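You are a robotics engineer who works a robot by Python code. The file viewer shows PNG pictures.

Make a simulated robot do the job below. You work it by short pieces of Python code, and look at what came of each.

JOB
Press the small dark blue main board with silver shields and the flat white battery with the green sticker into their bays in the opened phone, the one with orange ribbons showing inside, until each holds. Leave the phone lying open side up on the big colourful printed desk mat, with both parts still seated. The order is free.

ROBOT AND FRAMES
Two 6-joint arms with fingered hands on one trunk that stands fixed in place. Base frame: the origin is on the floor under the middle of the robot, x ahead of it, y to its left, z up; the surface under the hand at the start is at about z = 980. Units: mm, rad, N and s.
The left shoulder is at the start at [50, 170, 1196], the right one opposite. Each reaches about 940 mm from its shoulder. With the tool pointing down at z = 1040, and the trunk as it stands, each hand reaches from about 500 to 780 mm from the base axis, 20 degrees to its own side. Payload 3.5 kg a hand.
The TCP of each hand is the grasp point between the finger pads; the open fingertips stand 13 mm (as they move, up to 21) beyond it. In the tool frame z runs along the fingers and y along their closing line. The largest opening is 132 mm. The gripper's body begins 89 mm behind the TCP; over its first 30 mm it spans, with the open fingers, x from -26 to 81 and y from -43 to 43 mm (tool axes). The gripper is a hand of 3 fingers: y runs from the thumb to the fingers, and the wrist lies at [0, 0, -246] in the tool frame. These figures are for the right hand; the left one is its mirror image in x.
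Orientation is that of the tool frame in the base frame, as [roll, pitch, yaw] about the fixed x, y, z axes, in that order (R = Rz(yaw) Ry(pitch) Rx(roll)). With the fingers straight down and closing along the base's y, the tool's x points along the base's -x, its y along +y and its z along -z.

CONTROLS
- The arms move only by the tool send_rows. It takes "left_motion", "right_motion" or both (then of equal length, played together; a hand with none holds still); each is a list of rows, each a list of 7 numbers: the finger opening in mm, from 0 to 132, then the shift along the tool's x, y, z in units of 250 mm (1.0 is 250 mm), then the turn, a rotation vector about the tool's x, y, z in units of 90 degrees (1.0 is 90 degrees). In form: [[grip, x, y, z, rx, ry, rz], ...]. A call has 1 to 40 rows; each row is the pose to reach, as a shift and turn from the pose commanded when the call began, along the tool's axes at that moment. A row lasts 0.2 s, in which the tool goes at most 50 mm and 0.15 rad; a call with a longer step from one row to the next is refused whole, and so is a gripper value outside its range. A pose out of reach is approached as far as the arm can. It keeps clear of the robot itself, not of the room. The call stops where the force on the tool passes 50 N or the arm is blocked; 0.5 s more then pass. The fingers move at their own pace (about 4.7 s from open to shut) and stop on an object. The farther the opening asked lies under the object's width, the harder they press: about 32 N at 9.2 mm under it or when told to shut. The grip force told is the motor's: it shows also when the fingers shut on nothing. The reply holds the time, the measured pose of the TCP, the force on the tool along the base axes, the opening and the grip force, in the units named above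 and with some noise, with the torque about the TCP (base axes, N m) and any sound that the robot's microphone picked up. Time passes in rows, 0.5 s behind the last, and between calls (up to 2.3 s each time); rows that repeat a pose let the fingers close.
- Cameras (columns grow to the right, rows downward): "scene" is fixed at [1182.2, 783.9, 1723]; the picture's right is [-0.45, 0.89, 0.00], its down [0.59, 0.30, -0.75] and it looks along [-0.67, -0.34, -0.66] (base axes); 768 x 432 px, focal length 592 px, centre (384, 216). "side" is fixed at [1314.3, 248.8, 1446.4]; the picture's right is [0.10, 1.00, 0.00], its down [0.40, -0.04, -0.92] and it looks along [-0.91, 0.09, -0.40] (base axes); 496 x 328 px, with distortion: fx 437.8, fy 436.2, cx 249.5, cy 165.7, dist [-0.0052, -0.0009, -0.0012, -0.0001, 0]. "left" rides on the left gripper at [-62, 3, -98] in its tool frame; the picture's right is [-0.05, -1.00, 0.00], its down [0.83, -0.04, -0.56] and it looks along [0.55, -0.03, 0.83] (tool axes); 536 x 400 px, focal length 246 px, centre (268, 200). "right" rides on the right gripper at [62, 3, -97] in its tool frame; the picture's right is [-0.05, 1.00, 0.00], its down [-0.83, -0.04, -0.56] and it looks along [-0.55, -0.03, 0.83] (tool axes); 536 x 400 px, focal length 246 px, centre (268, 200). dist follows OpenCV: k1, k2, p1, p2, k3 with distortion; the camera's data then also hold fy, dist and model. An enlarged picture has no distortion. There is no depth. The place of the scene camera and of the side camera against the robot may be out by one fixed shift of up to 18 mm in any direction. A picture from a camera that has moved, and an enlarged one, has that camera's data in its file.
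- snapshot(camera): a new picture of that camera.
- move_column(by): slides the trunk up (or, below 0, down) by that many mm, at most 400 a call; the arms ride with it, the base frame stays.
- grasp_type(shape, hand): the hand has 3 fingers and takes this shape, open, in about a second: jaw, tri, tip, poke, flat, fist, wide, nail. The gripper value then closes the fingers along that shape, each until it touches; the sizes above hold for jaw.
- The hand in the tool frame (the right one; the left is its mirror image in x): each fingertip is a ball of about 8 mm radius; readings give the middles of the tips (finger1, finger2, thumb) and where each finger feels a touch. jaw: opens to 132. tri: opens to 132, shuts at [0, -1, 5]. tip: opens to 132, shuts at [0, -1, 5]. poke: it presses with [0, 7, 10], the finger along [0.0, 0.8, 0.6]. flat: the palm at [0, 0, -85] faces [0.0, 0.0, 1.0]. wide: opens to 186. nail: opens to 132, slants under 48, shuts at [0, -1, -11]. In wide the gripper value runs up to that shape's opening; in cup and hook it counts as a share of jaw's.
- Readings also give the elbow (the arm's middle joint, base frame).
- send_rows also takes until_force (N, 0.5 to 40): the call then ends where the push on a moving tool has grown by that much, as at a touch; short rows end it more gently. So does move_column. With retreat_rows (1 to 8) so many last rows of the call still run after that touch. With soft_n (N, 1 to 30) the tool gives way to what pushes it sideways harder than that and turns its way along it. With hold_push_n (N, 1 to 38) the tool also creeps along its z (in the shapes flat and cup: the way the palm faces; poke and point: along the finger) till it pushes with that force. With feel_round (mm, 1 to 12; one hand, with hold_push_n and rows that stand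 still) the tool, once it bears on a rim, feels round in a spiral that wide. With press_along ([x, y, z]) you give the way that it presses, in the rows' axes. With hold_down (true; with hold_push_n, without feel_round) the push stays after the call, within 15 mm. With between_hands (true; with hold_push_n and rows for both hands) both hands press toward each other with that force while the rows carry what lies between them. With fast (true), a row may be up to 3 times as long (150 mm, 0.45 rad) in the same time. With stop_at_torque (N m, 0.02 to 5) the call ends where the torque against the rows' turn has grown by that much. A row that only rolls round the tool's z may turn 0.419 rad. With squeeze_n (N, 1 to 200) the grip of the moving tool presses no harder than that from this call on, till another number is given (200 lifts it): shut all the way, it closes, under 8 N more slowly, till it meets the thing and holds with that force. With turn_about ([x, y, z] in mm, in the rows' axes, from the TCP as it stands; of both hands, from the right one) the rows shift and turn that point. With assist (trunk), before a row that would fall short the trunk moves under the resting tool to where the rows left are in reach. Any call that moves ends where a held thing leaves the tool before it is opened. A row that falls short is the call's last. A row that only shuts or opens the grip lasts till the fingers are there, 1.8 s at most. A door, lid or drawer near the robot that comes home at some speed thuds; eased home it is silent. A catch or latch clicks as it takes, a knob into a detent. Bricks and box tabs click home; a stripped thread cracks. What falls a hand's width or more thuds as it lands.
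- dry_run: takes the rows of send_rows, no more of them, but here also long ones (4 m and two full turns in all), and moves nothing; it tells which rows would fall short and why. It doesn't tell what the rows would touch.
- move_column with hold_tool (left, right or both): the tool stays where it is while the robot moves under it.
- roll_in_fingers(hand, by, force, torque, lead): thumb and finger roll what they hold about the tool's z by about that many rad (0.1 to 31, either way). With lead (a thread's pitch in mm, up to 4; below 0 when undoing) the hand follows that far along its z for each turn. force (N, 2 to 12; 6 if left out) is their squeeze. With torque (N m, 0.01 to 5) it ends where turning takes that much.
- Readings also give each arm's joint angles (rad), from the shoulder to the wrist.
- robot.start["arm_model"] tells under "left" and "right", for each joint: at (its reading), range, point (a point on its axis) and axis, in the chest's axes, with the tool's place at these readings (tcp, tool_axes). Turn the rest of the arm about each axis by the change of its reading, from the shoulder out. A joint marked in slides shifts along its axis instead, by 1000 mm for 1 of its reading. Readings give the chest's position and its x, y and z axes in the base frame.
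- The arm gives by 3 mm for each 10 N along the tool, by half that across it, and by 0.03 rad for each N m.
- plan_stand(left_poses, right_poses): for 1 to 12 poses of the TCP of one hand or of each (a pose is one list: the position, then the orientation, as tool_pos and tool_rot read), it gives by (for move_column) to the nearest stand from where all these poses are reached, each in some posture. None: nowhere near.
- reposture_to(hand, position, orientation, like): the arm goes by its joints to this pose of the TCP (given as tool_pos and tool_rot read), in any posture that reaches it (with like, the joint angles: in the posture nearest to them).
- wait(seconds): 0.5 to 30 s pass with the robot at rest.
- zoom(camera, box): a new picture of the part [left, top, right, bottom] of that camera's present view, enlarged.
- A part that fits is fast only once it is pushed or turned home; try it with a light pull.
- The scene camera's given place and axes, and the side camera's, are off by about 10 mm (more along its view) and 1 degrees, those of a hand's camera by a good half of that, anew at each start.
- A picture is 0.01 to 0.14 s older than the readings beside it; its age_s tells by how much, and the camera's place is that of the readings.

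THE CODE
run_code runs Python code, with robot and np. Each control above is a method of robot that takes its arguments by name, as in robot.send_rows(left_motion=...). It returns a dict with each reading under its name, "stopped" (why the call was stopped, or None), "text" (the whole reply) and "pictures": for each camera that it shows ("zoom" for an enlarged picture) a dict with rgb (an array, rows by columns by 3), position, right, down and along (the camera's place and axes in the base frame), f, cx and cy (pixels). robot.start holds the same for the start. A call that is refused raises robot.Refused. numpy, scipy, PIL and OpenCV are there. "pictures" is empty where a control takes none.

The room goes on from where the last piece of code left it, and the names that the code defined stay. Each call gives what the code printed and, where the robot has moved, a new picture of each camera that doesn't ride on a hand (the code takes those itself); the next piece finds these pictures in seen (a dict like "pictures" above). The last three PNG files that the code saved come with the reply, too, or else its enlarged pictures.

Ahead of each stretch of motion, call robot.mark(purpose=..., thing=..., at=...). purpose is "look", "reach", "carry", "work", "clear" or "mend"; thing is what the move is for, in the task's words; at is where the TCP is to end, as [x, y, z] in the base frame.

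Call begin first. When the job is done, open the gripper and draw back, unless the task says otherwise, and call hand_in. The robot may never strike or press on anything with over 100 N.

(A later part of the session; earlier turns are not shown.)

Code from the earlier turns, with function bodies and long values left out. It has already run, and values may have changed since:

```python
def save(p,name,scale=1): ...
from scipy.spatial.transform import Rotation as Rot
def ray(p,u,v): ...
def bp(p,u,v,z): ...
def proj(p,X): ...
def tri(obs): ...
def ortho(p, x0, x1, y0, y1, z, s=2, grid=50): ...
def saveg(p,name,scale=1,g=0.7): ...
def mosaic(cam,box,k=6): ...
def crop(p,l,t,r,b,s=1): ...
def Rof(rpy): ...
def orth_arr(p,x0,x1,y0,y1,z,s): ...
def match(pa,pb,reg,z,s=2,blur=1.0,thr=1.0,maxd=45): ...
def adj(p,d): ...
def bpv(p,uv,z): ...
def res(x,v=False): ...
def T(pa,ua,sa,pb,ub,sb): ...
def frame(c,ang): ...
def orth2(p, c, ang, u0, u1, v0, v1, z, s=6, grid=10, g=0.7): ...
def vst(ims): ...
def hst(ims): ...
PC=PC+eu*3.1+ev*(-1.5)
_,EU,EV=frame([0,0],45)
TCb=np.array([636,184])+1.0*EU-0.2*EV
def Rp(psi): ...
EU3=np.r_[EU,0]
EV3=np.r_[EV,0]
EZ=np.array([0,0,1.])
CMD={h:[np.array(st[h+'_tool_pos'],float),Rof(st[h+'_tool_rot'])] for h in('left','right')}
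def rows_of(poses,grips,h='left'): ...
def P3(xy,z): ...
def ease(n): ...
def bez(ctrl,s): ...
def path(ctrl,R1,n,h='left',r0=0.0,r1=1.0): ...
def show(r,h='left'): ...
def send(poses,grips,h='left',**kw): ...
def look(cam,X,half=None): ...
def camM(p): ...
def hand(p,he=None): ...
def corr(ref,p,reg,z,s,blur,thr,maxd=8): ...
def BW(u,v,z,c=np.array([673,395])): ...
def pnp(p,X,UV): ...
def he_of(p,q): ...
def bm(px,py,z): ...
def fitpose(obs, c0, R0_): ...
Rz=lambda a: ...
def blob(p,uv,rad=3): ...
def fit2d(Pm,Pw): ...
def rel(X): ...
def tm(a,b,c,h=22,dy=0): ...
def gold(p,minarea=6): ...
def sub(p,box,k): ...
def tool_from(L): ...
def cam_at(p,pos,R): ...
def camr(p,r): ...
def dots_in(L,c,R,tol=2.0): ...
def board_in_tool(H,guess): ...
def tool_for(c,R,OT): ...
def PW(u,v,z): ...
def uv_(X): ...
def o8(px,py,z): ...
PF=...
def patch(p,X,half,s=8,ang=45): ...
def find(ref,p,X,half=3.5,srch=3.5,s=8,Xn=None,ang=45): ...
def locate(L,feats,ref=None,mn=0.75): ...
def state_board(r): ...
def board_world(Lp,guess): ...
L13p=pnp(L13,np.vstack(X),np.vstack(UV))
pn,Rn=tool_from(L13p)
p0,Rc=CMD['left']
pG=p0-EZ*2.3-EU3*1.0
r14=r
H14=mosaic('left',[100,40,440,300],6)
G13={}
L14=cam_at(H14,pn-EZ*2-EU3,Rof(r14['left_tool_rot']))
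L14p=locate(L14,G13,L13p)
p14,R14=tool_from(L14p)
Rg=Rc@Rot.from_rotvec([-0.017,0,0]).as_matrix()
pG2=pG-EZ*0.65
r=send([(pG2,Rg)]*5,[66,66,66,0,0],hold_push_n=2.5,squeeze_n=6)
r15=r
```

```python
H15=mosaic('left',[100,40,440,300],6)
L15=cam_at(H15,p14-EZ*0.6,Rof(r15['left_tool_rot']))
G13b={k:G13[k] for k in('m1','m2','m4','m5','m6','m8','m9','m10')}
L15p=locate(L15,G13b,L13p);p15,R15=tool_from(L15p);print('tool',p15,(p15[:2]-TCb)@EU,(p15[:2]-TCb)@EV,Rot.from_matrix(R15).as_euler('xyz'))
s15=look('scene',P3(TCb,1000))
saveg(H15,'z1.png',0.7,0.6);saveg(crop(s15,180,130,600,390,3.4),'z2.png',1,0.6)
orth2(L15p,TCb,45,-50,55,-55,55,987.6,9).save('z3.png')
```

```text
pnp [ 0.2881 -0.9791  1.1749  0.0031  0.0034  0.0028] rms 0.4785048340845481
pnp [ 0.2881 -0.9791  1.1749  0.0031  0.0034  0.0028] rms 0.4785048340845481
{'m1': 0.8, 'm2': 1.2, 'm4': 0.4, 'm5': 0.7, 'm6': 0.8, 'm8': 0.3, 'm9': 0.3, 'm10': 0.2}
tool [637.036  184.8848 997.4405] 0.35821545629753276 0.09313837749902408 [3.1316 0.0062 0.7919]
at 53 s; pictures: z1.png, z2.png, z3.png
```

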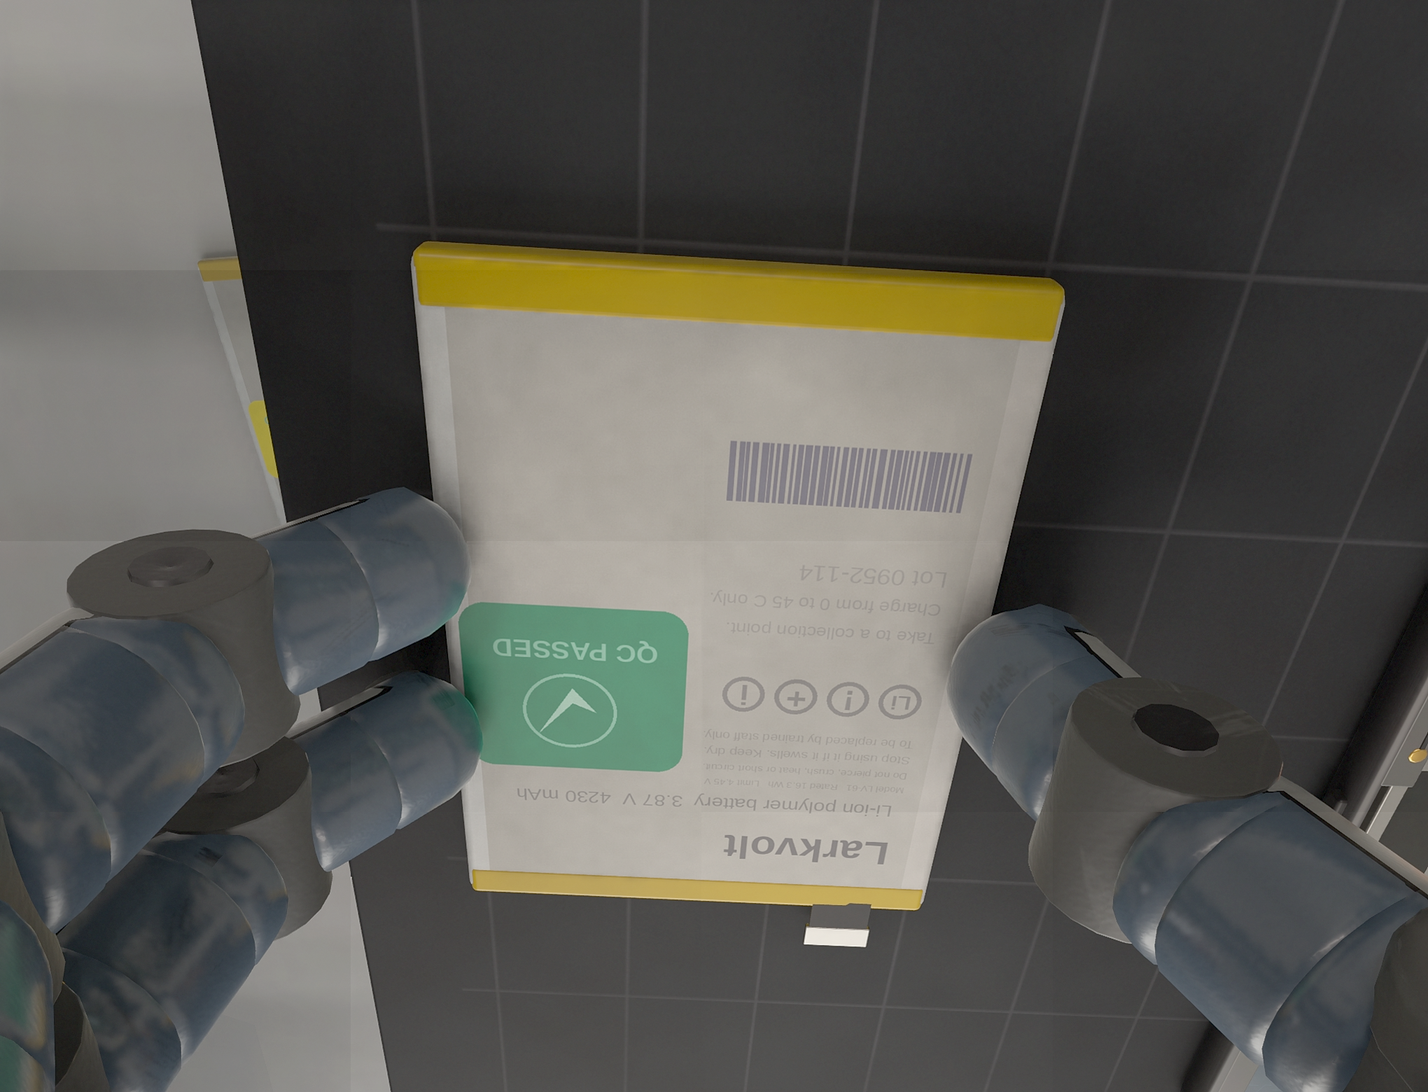

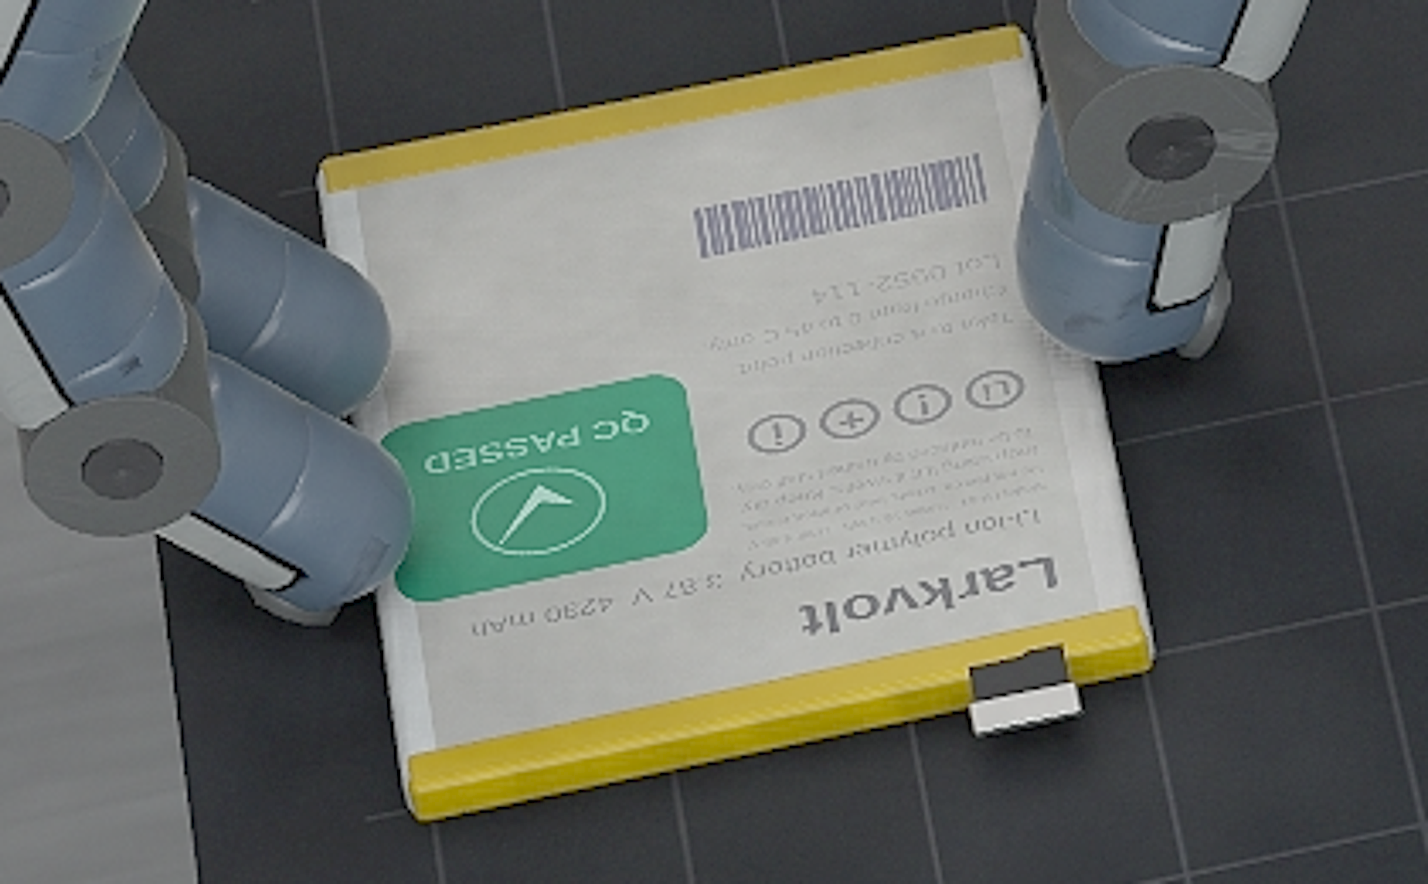

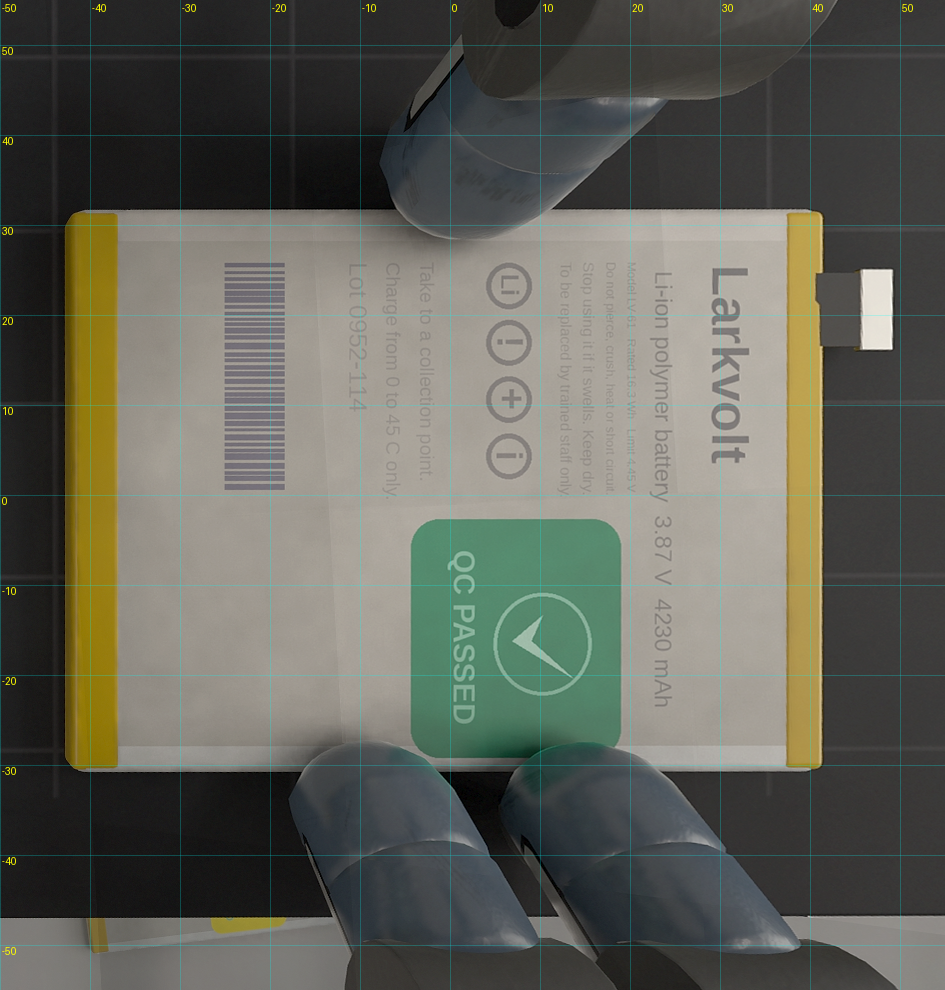

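```python
CMD['left']=[P3(pG2[:2],996.3),Rg]
bayT=PC-14.5*EU+0.1*EV
robot.mark(purpose='carry',thing='flat white battery with the green sticker',at=[float(bayT[0]),float(bayT[1]),1004.0])
p0=CMD['left'][0]
r=send([(p0+EZ*z,Rg) for z in (1.5,4,7,9)],0);r16=r
saveg(look('side',P3(TCb,1000)),'z2.png',2.5,0.6)
```

```text
time_s: 54.2
left_tool_pos: [637.0, 183.3, 1006.5]
left_tool_rot: [3.131, 0.006, 0.789]
left_contact_force: [1.4, 0.3, -0.6]
left_ft_torque: [0.0, 0.0, 0.03]
left_grip_width: 44.3
left_grip_force: 6.3
left_shape: jaw
left_fingertips: [[-12.0, 28.8, 5.1], [12.9, 29.1, 4.6], [0.3, -32.1, 4.2]]
left_touch: [[-11.2, 28.3, 14.1], [13.8, 28.2, 13.7], [-1.1, -35.8, 13.6]]
left_joint angles: [0.028, 1.669, 0.0, 0.168, 0.012, -1.663, -0.806]
left joints allow a turn about the tool's z of: [2.094, -3.665]
stopped: None | aimed [ 637.1414  183.8586 1005.3   ]
at 54 s; pictures: scene, side, z2.png
```

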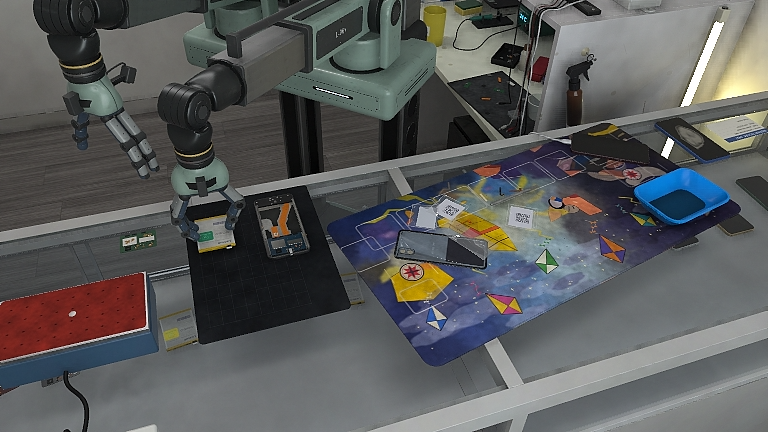

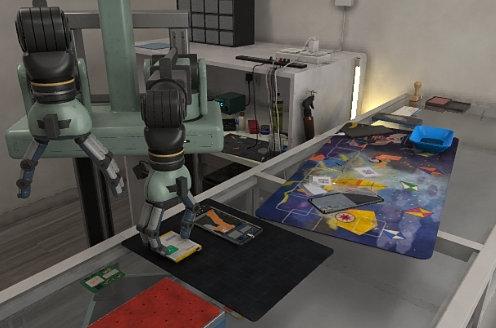

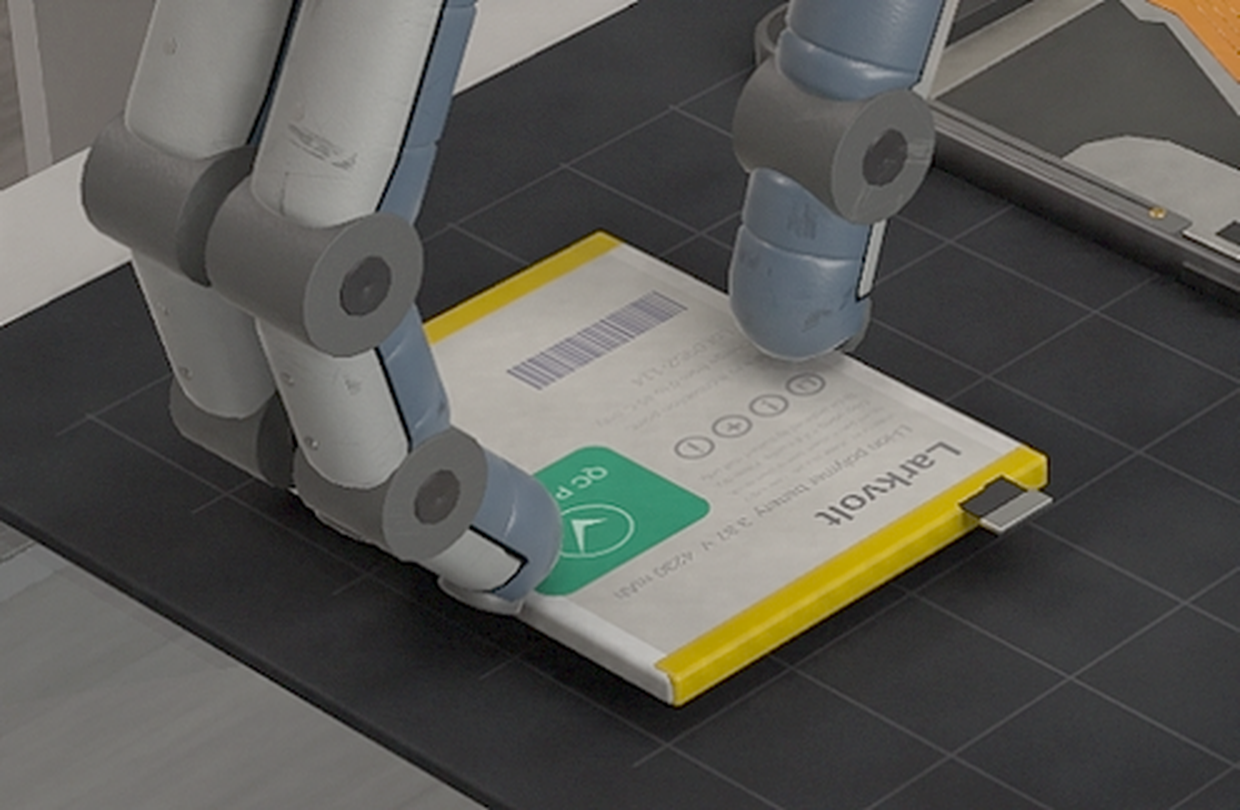

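```python
def batt_fit(L,guess,verbose=True):
    # L: camera in some frame; guess: battery top-centre pose in that frame. Match against the first hand picture.
    c,R=guess;c0=P3(TCb,987.6);R0b=Rz(45)
    for it in range(2):
        A=R0b@R.T
        V=dict(L);V['position']=c0+A@(L['position']-c);V['right'],V['down'],V['along']=(A@camM(L)).T
        a,b=match(L13p,V,(585,690,133,237),987.6,6,1.2,2.0,6)
        m=(bpv(L13p,a,987.6)-c0)@R0b;k=(abs(m[:,0])<41)&(abs(m[:,1])<30)
        c,R=fitpose([(L,x,y) for x,y in zip(m[k],b[k])],c,R)
    print('n',k.sum());return c,R
I3=np.eye(3)
H16=mosaic('left',[100,40,440,300],6)
g=(R15.T@(P3(TCb,985)-p15),R15.T@Rz(45))
TT=batt_fit(cam_at(H16,np.zeros(3),I3),g)
s16=look('scene',P3(TCb,1000))
r=robot.wait(seconds=0.5);show(r)
H17=mosaic('left',[100,40,440,300],6)
TT2=batt_fit(cam_at(H17,np.zeros(3),I3),TT)
s17=look('scene',P3(TCb,1000))
saveg(H17,'z1.png',0.7,0.6);saveg(crop(s17,180,110,600,370,3.4),'z2.png',1,0.6)
```

```text
centre [-0.5955 -2.1514 12.0669] rpy deg [179.8279   0.255    0.3346] rms mm 0.043639231486575135
centre [-0.5338 -2.1627 12.1588] rpy deg [179.8024   0.3302   0.3424] rms mm 0.02620356557578604
n 228
time_s: 54.7
left_tool_pos: [637.1, 183.3, 1006.6]
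left_tool_rot: [3.131, 0.006, 0.789]
left_contact_force: [-0.4, 0.6, -0.5]
left_mean force: [-0.02, -0.1, -0.37]
left_ft_torque: [-0.02, 0.01, 0.02]
left_grip_width: 44.3
left_grip_force: 5.8
left_shape: jaw
left_fingertips: [[-12.0, 28.8, 5.1], [12.9, 29.1, 4.6], [0.3, -32.1, 4.2]]
left_touch: [[-11.2, 27.9, 14.2], [14.5, 27.9, 14.6], [-0.9, -35.0, 13.7]]
left_joint angles: [0.028, 1.669, 0.0, 0.168, 0.012, -1.662, -0.806]
centre [-0.5393 -2.1621 12.1549] rpy deg [179.7831   0.3323   0.3449] rms mm 0.027139233177125584
centre [-0.5294 -2.1672 12.1671] rpy deg [179.7763   0.3384   0.3503] rms mm 0.02371731032047091
n 221
at 55 s; pictures: scene, side, z1.png, z2.png
```

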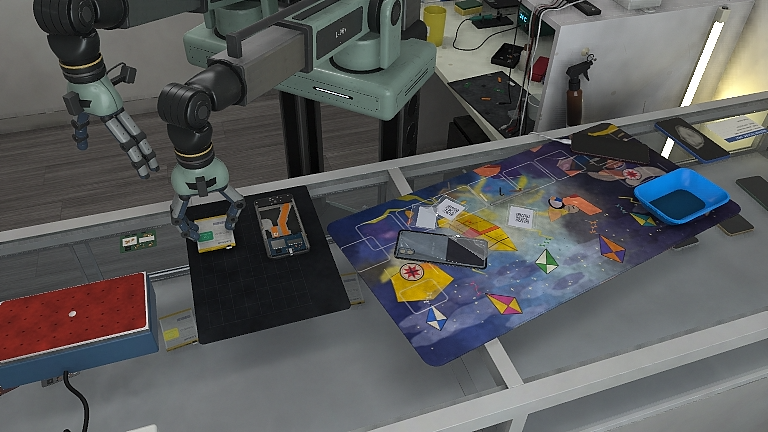

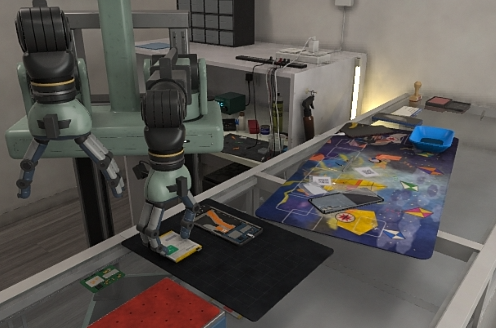

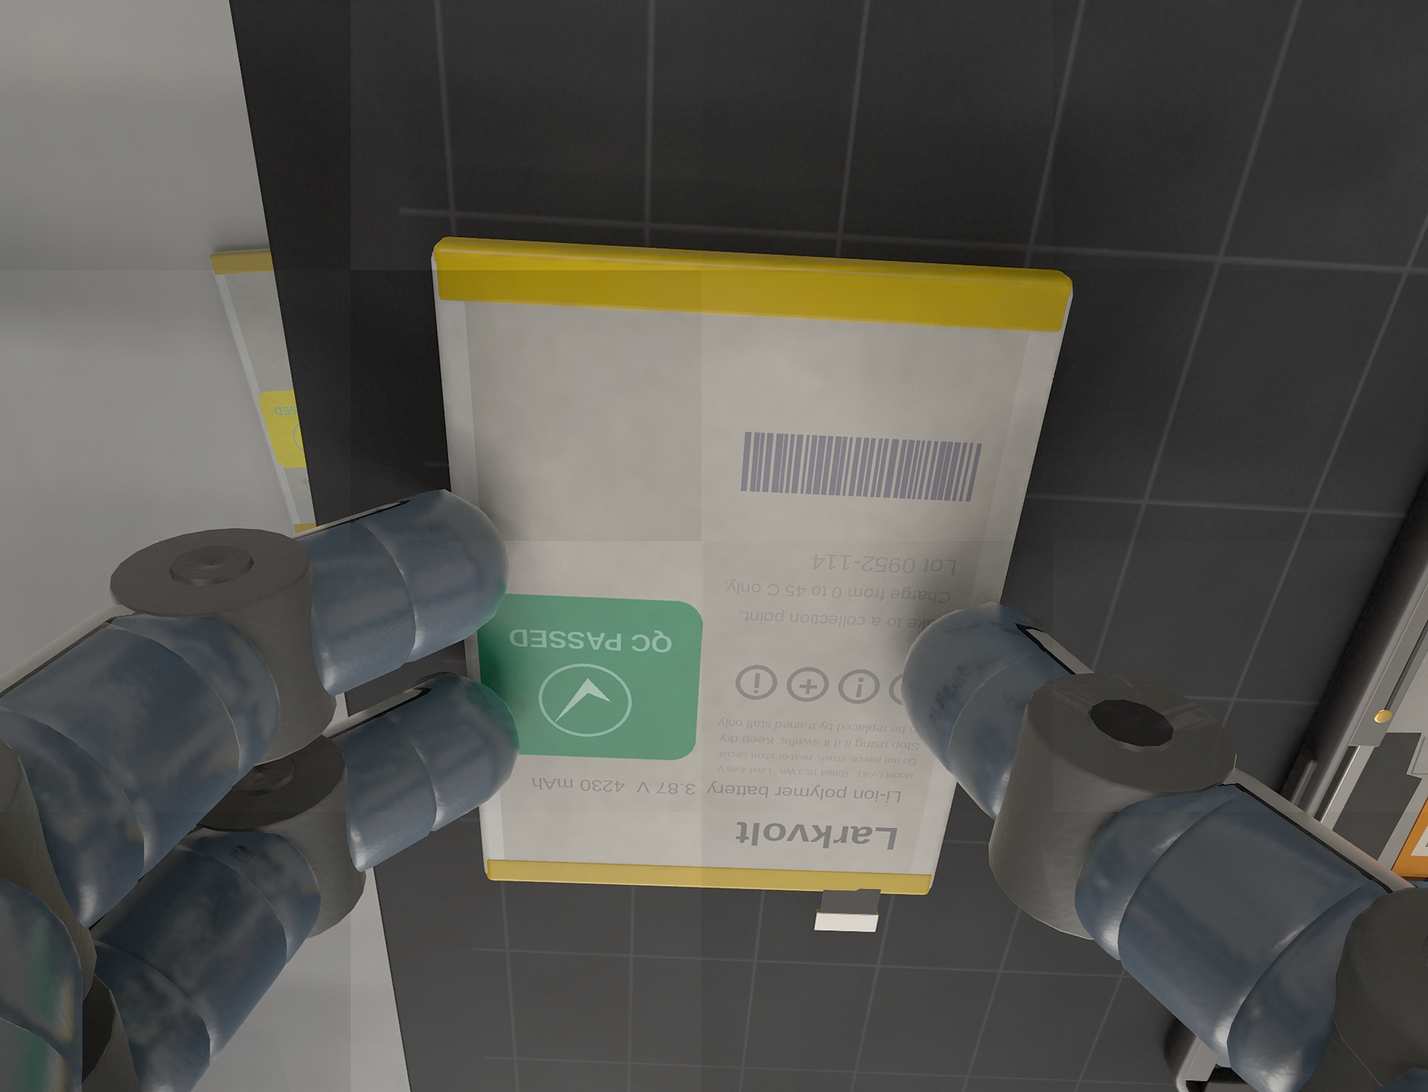

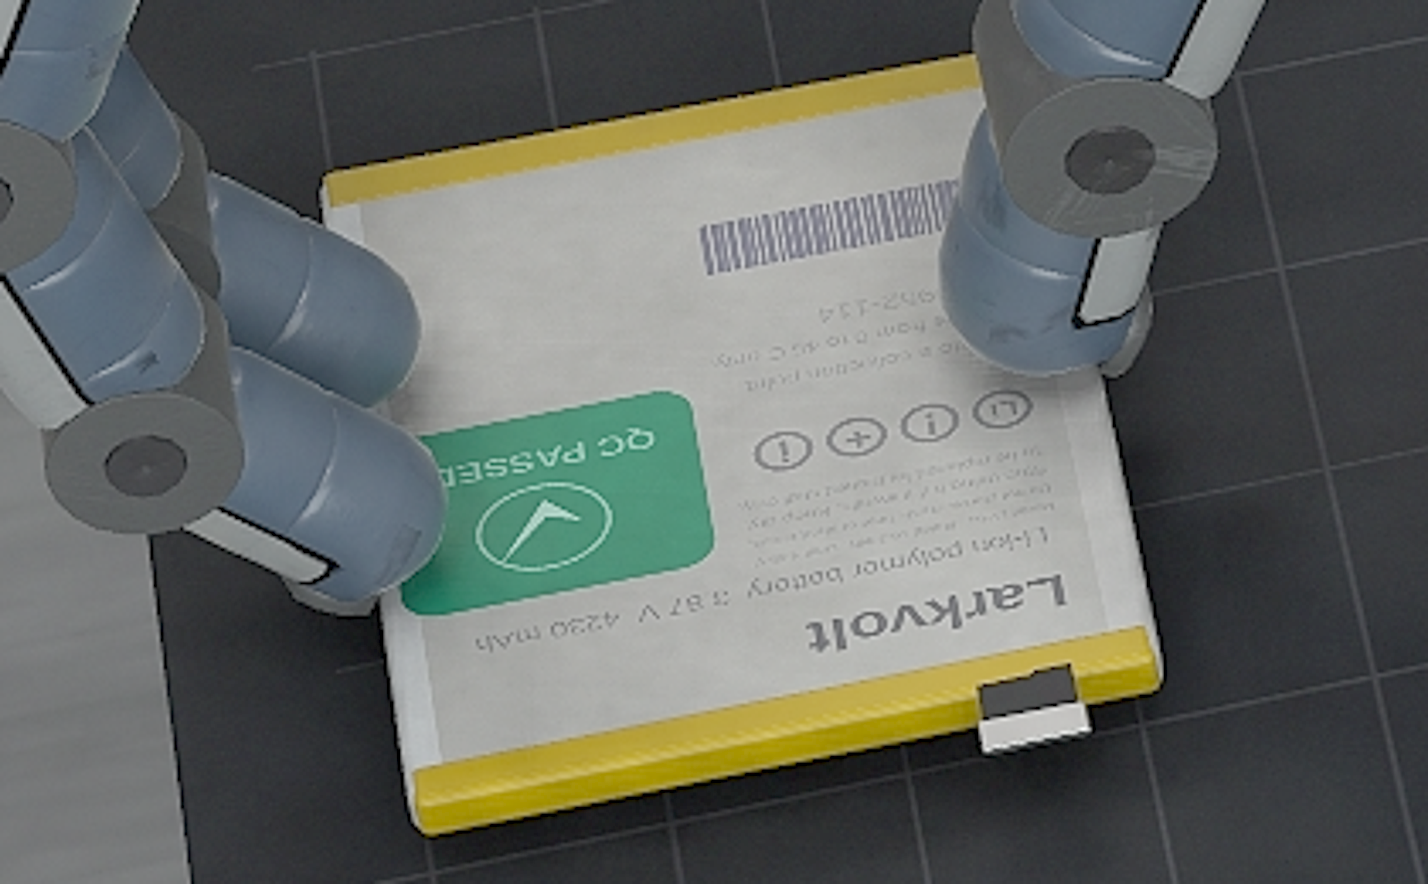

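```python
pT,RT=tool_for(P3(bayT,998.0),Rz(45),TT2)
RT=RT@Rot.from_rotvec([-0.003,0,0]).as_matrix();RT=Rz(-0.2)@RT
pT=pT+np.array([0.7,-0.5,-0.5]);print(pT)
p0=CMD['left'][0]
ps=path([p0+EZ*14+0.1*(pT-p0),pT+EZ*10-0.15*(pT-p0),pT],RT,12)
print(np.array([uv_(p[0]) for p in ps]).T)
r=send(ps,0);r18=r
H18=mosaic('left',[90,20,450,310],6)
saveg(H18,'z1.png',0.65,0.6);s18=look('scene',P3(PC,995));saveg(s18,'z2.png',1.7,0.6);d18=look('side',P3(PC,995));saveg(d18,'z3.png',2.5,0.6)
```

```text
[ 551.1051  265.4077 1009.6551]
[[ -10.59  -10.67  -10.86  -11.16  -11.59  -12.1   -12.61  -13.06  -13.4   -13.61  -13.71  -13.74]
 [-120.67 -117.62 -110.83  -99.29  -83.28  -64.43  -45.32  -28.54  -15.93   -8.02   -4.09   -2.96]
 [1006.13 1008.26 1010.98 1013.58 1015.5  1016.4  1016.2  1015.07 1013.38 1011.59 1010.2  1009.66]]
time_s: 57.4
left_tool_pos: [552.2, 263.7, 1010.7]
left_tool_rot: [-3.139, 0.008, 0.791]
left_contact_force: [0.0, 0.6, -0.6]
left_ft_torque: [-0.08, 0.0, 0.0]
left_grip_width: 44.3
left_grip_force: 5.5
left_shape: jaw
left_fingertips: [[-12.0, 28.8, 5.1], [12.9, 29.1, 4.6], [0.3, -32.1, 4.2]]
left_touch: [[-11.0, 27.7, 13.1], [14.6, 27.8, 13.9], [-1.3, -34.4, 14.2]]
left_joint angles: [0.187, 1.689, 0.0, 0.094, 0.003, -1.696, -0.965]
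left joints allow a turn about the tool's z of: [1.92, -3.84]
stopped: None | aimed [ 551.1051  265.4077 1009.6551]
at 57 s; pictures: scene, side, z1.png, z2.png, z3.png
```

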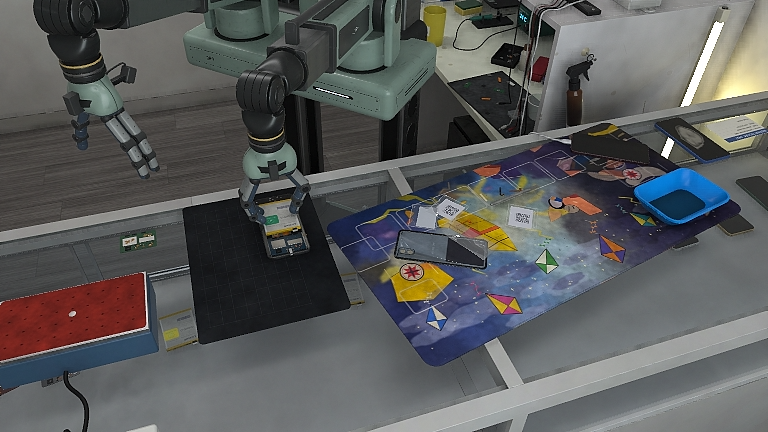

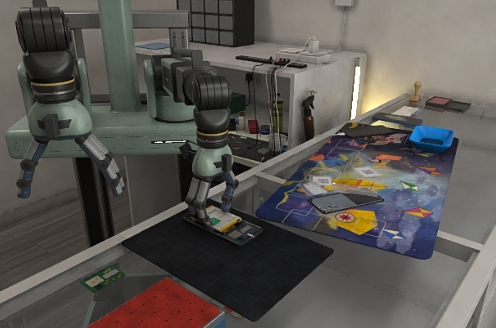

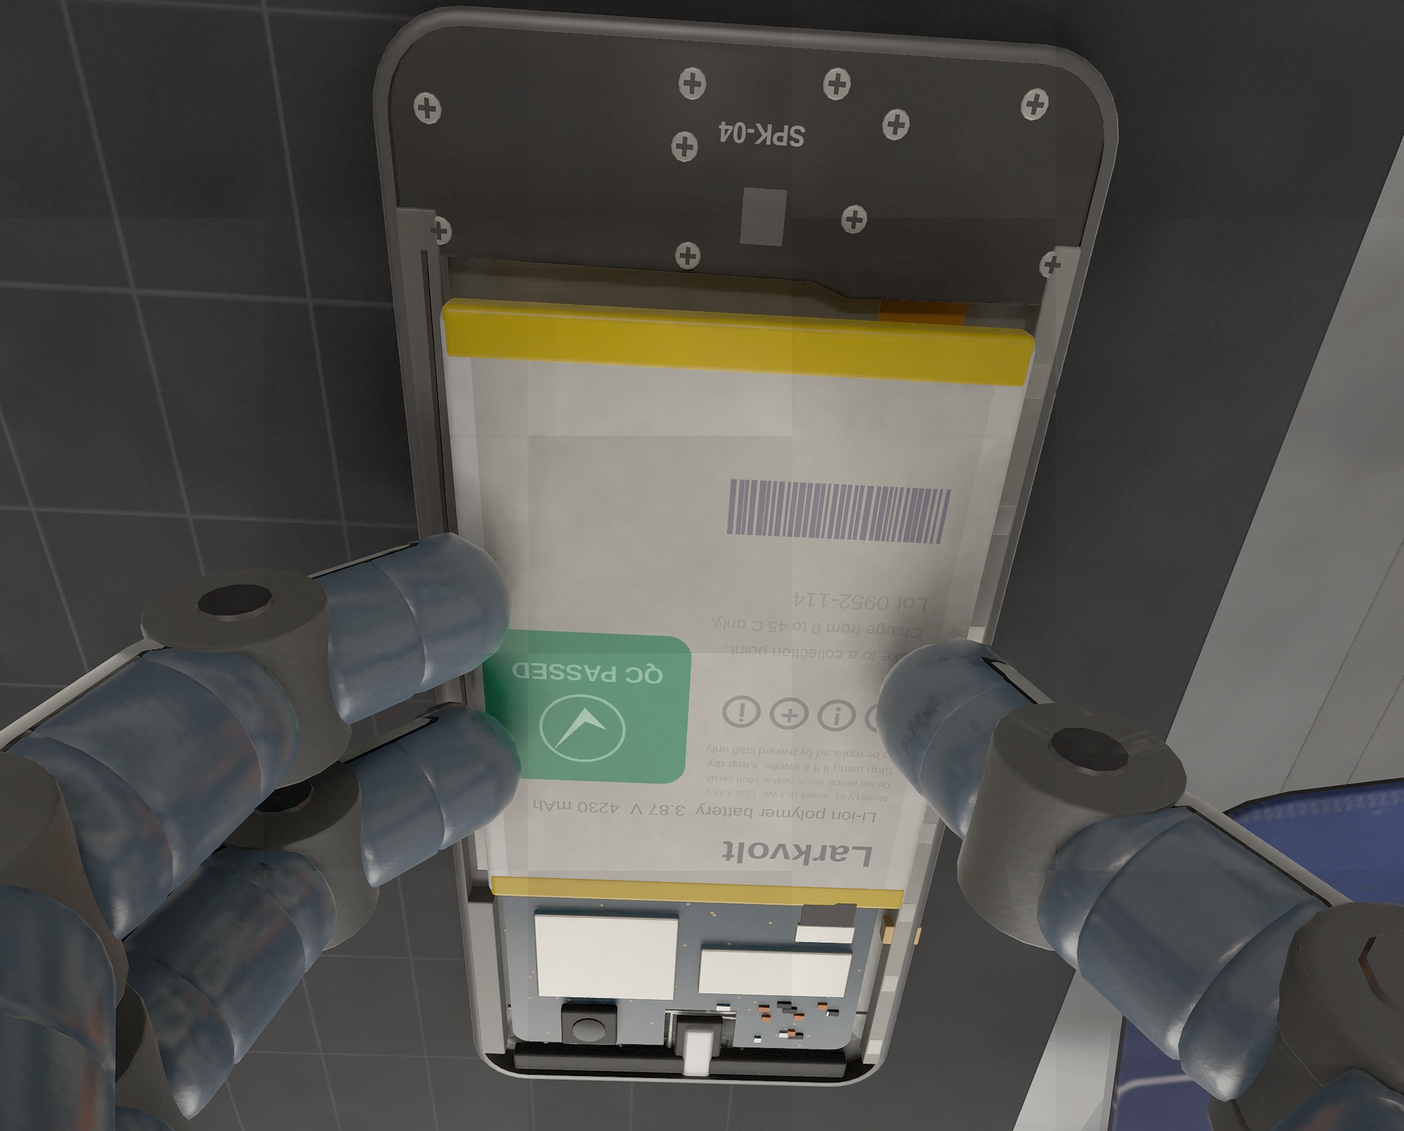

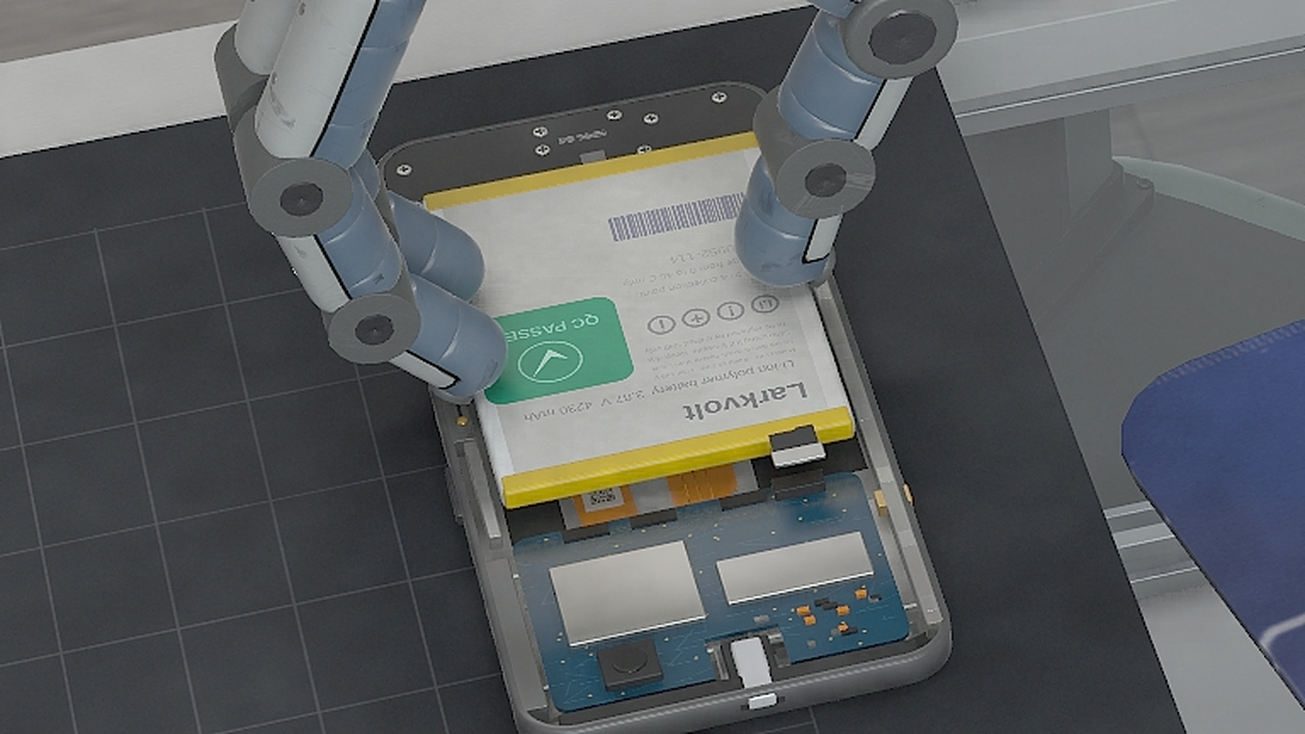

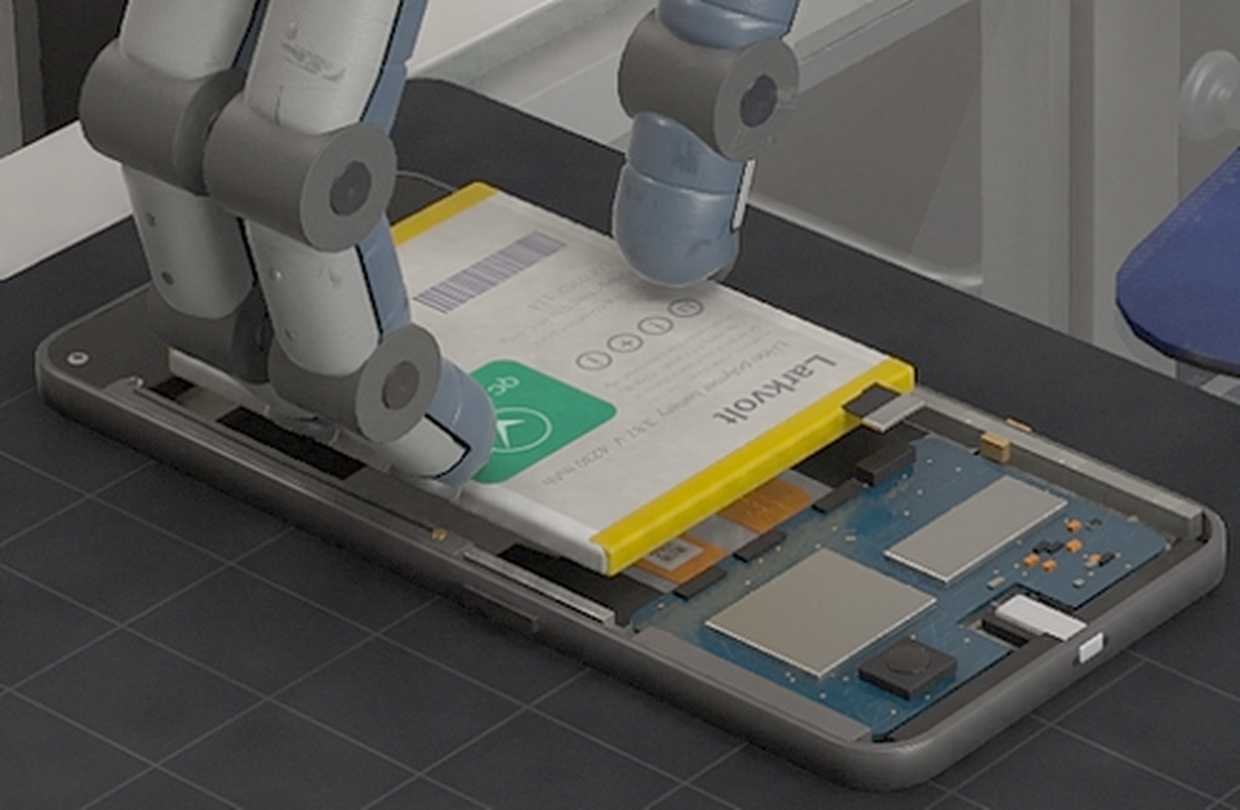

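```python
PF2={k:v for k,v in PF.items() if k[0]=='s'}
for u in(-79.4,-51.8,-24.2,31,58.6):
    for v in(-50,-70): PF2['g%d_%d'%(u,v)]=PW(u,v,982.95)
PF2['btn']=PW(40,36.5,989.5);PF2['g113']=PW(113.8,-10,982.95);PF2['g113b']=PW(113.8,10,982.95);PF2['g86']=PW(86.2,-50,982.95)
def batt_state(H,r):
    L=cam_at(H,np.array(r['left_tool_pos'])+np.array([0,1,-0.5]),Rof(r['left_tool_rot']))
    Lp=locate(L,PF2,mn=0.8);pn,Rn=tool_from(Lp);print('tool',uv_(pn),Rot.from_matrix(Rn).as_euler('xyz'))
    return Lp,pn,Rn
L18p,pn,Rn=batt_state(H18,r18)
c18,R18=batt_fit(L18p,(pn+Rn@TT2[0],Rn@TT2[1]));print('battery',uv_(c18))
# cross-check with the two fixed cameras
for n,a,b,m in(('plus',(697,318),(624,343),(6.55,10.1,0)),('i',(661,325),(593,360),(6.55,3.8,0))):
    X,e=T(s18,a,1.7,d18,b,2.5);print(n,uv_(X),e,uv_(c18+R18@np.array(m)))
orth2(L18p,PC,45,-86,86,-41,41,989.6,9).save('z1.png')
```

```text
pnp [-1.2124  0.9799 -0.7725 -0.0018  0.0019 -0.0003] rms 1.151189603661573
pnp [-1.2124  0.9799 -0.7725 -0.0018  0.0019 -0.0003] rms 1.151189603661573
{'sA': 3.4, 'sB': 2.8, 'sC': 0.7, 'sD': 1.6, 'sE': 0.9, 'sF': 0.2, 'sG': 0.8, 'sH': 1.1, 'sI': 1.1, 'g-51_-50': 1.0, 'g-51_-70': 0.9, 'g-24_-70': 1.1, 'g58_-50': 0.8, 'btn': 3.0, 'g86': 1.0}
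tool [ -13.88   -2.7  1009.26] [-3.1389  0.0107  0.7907]
centre [548.7867 266.587  997.1013] rpy deg [-0.1003  0.2611 44.9395] rms mm 0.03222790803793034
centre [548.7861 266.5865 997.1028] rpy deg [-0.1076  0.2624 44.9374] rms mm 0.03238972976277306
n 216
battery [-14.55  -0.49 997.1 ]
plus [ -8.31   9.98 997.1 ] 0.12 [ -7.99   9.61 997.05]
i [ -8.03   3.33 997.4 ] 0.14 [ -8.     3.31 997.07]
at 57 s; pictures: z1.png
```

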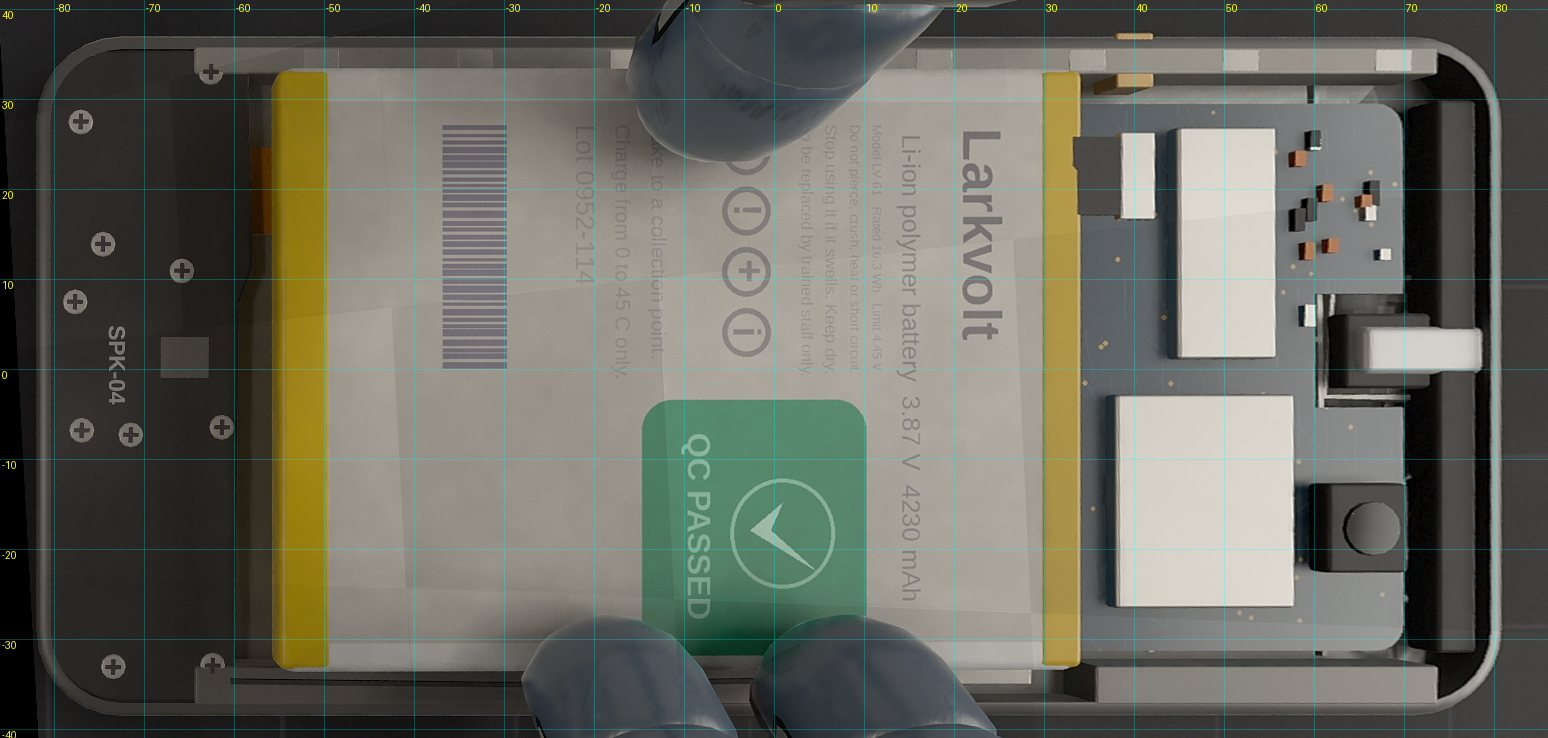

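```python
p0,Rc=CMD['left'];dl=-0.45*EU3+0.35*EV3
r=send([(p0+dl*a-EZ*z,Rc) for a,z in((0.7,1.2),(1,3.0),(1,4.6),(1,5.6),(1,6.1))],0,until_force=3);r19=r
H19=mosaic('left',[90,20,450,310],6)
L19p,pn,Rn=batt_state(H19,r19)
c19,R19=batt_fit(L19p,(pn+Rn@TT2[0],Rn@TT2[1]));print('battery',uv_(c19))
s19=look('scene',P3(PC,995));saveg(s19,'z2.png',1.7,0.6);d19=look('side',P3(PC,995));saveg(d19,'z3.png',2.5,0.6)
```

```text
time_s: 58.7
left_tool_pos: [550.3, 264.3, 1003.5]
left_tool_rot: [-3.139, 0.007, 0.791]
left_contact_force: [0.2, -0.6, -0.4]
left_ft_torque: [0.03, -0.02, 0.0]
left_grip_width: 44.3
left_grip_force: 6.2
left_shape: jaw
left_fingertips: [[-12.0, 28.8, 5.1], [12.9, 29.1, 4.6], [0.3, -32.1, 4.2]]
left_touch: [[-10.9, 28.0, 13.7], [13.9, 27.6, 14.2], [-1.3, -35.0, 14.6]]
left_joint angles: [0.187, 1.679, 0.0, 0.094, 0.002, -1.686, -0.967]
left joints allow a turn about the tool's z of: [1.92, -3.84]
stopped: None | aimed [ 550.5394  265.337  1003.5551]
pnp [ 0.1993  1.03    0.8066 -0.0021  0.003  -0.    ] rms 0.9442380848681982
pnp [ 0.1993  1.03    0.8066 -0.0021  0.003  -0.    ] rms 0.9442380848681982
{'sA': 0.7, 'sB': 1.1, 'sC': 1.1, 'sD': 0.7, 'sE': 1.0, 'sF': 0.7, 'sG': 0.6, 'sH': 0.5, 'sI': 0.4, 'g-51_-50': 1.7, 'g-51_-70': 1.8, 'g-24_-70': 1.1, 'g58_-50': 1.0, 'btn': 3.5, 'g86': 0.9}
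tool [ -13.86   -1.83 1003.58] [-3.1384  0.0106  0.791 ]
centre [548.1844 267.2194 991.4285] rpy deg [-0.0307  0.2946 44.9598] rms mm 0.03365745942849085
centre [548.1768 267.2157 991.4327] rpy deg [-0.0567  0.2795 44.9501] rms mm 0.033861469123763026
n 218
battery [-14.54   0.39 991.43]
at 59 s; pictures: scene, side, z2.png, z3.png
```

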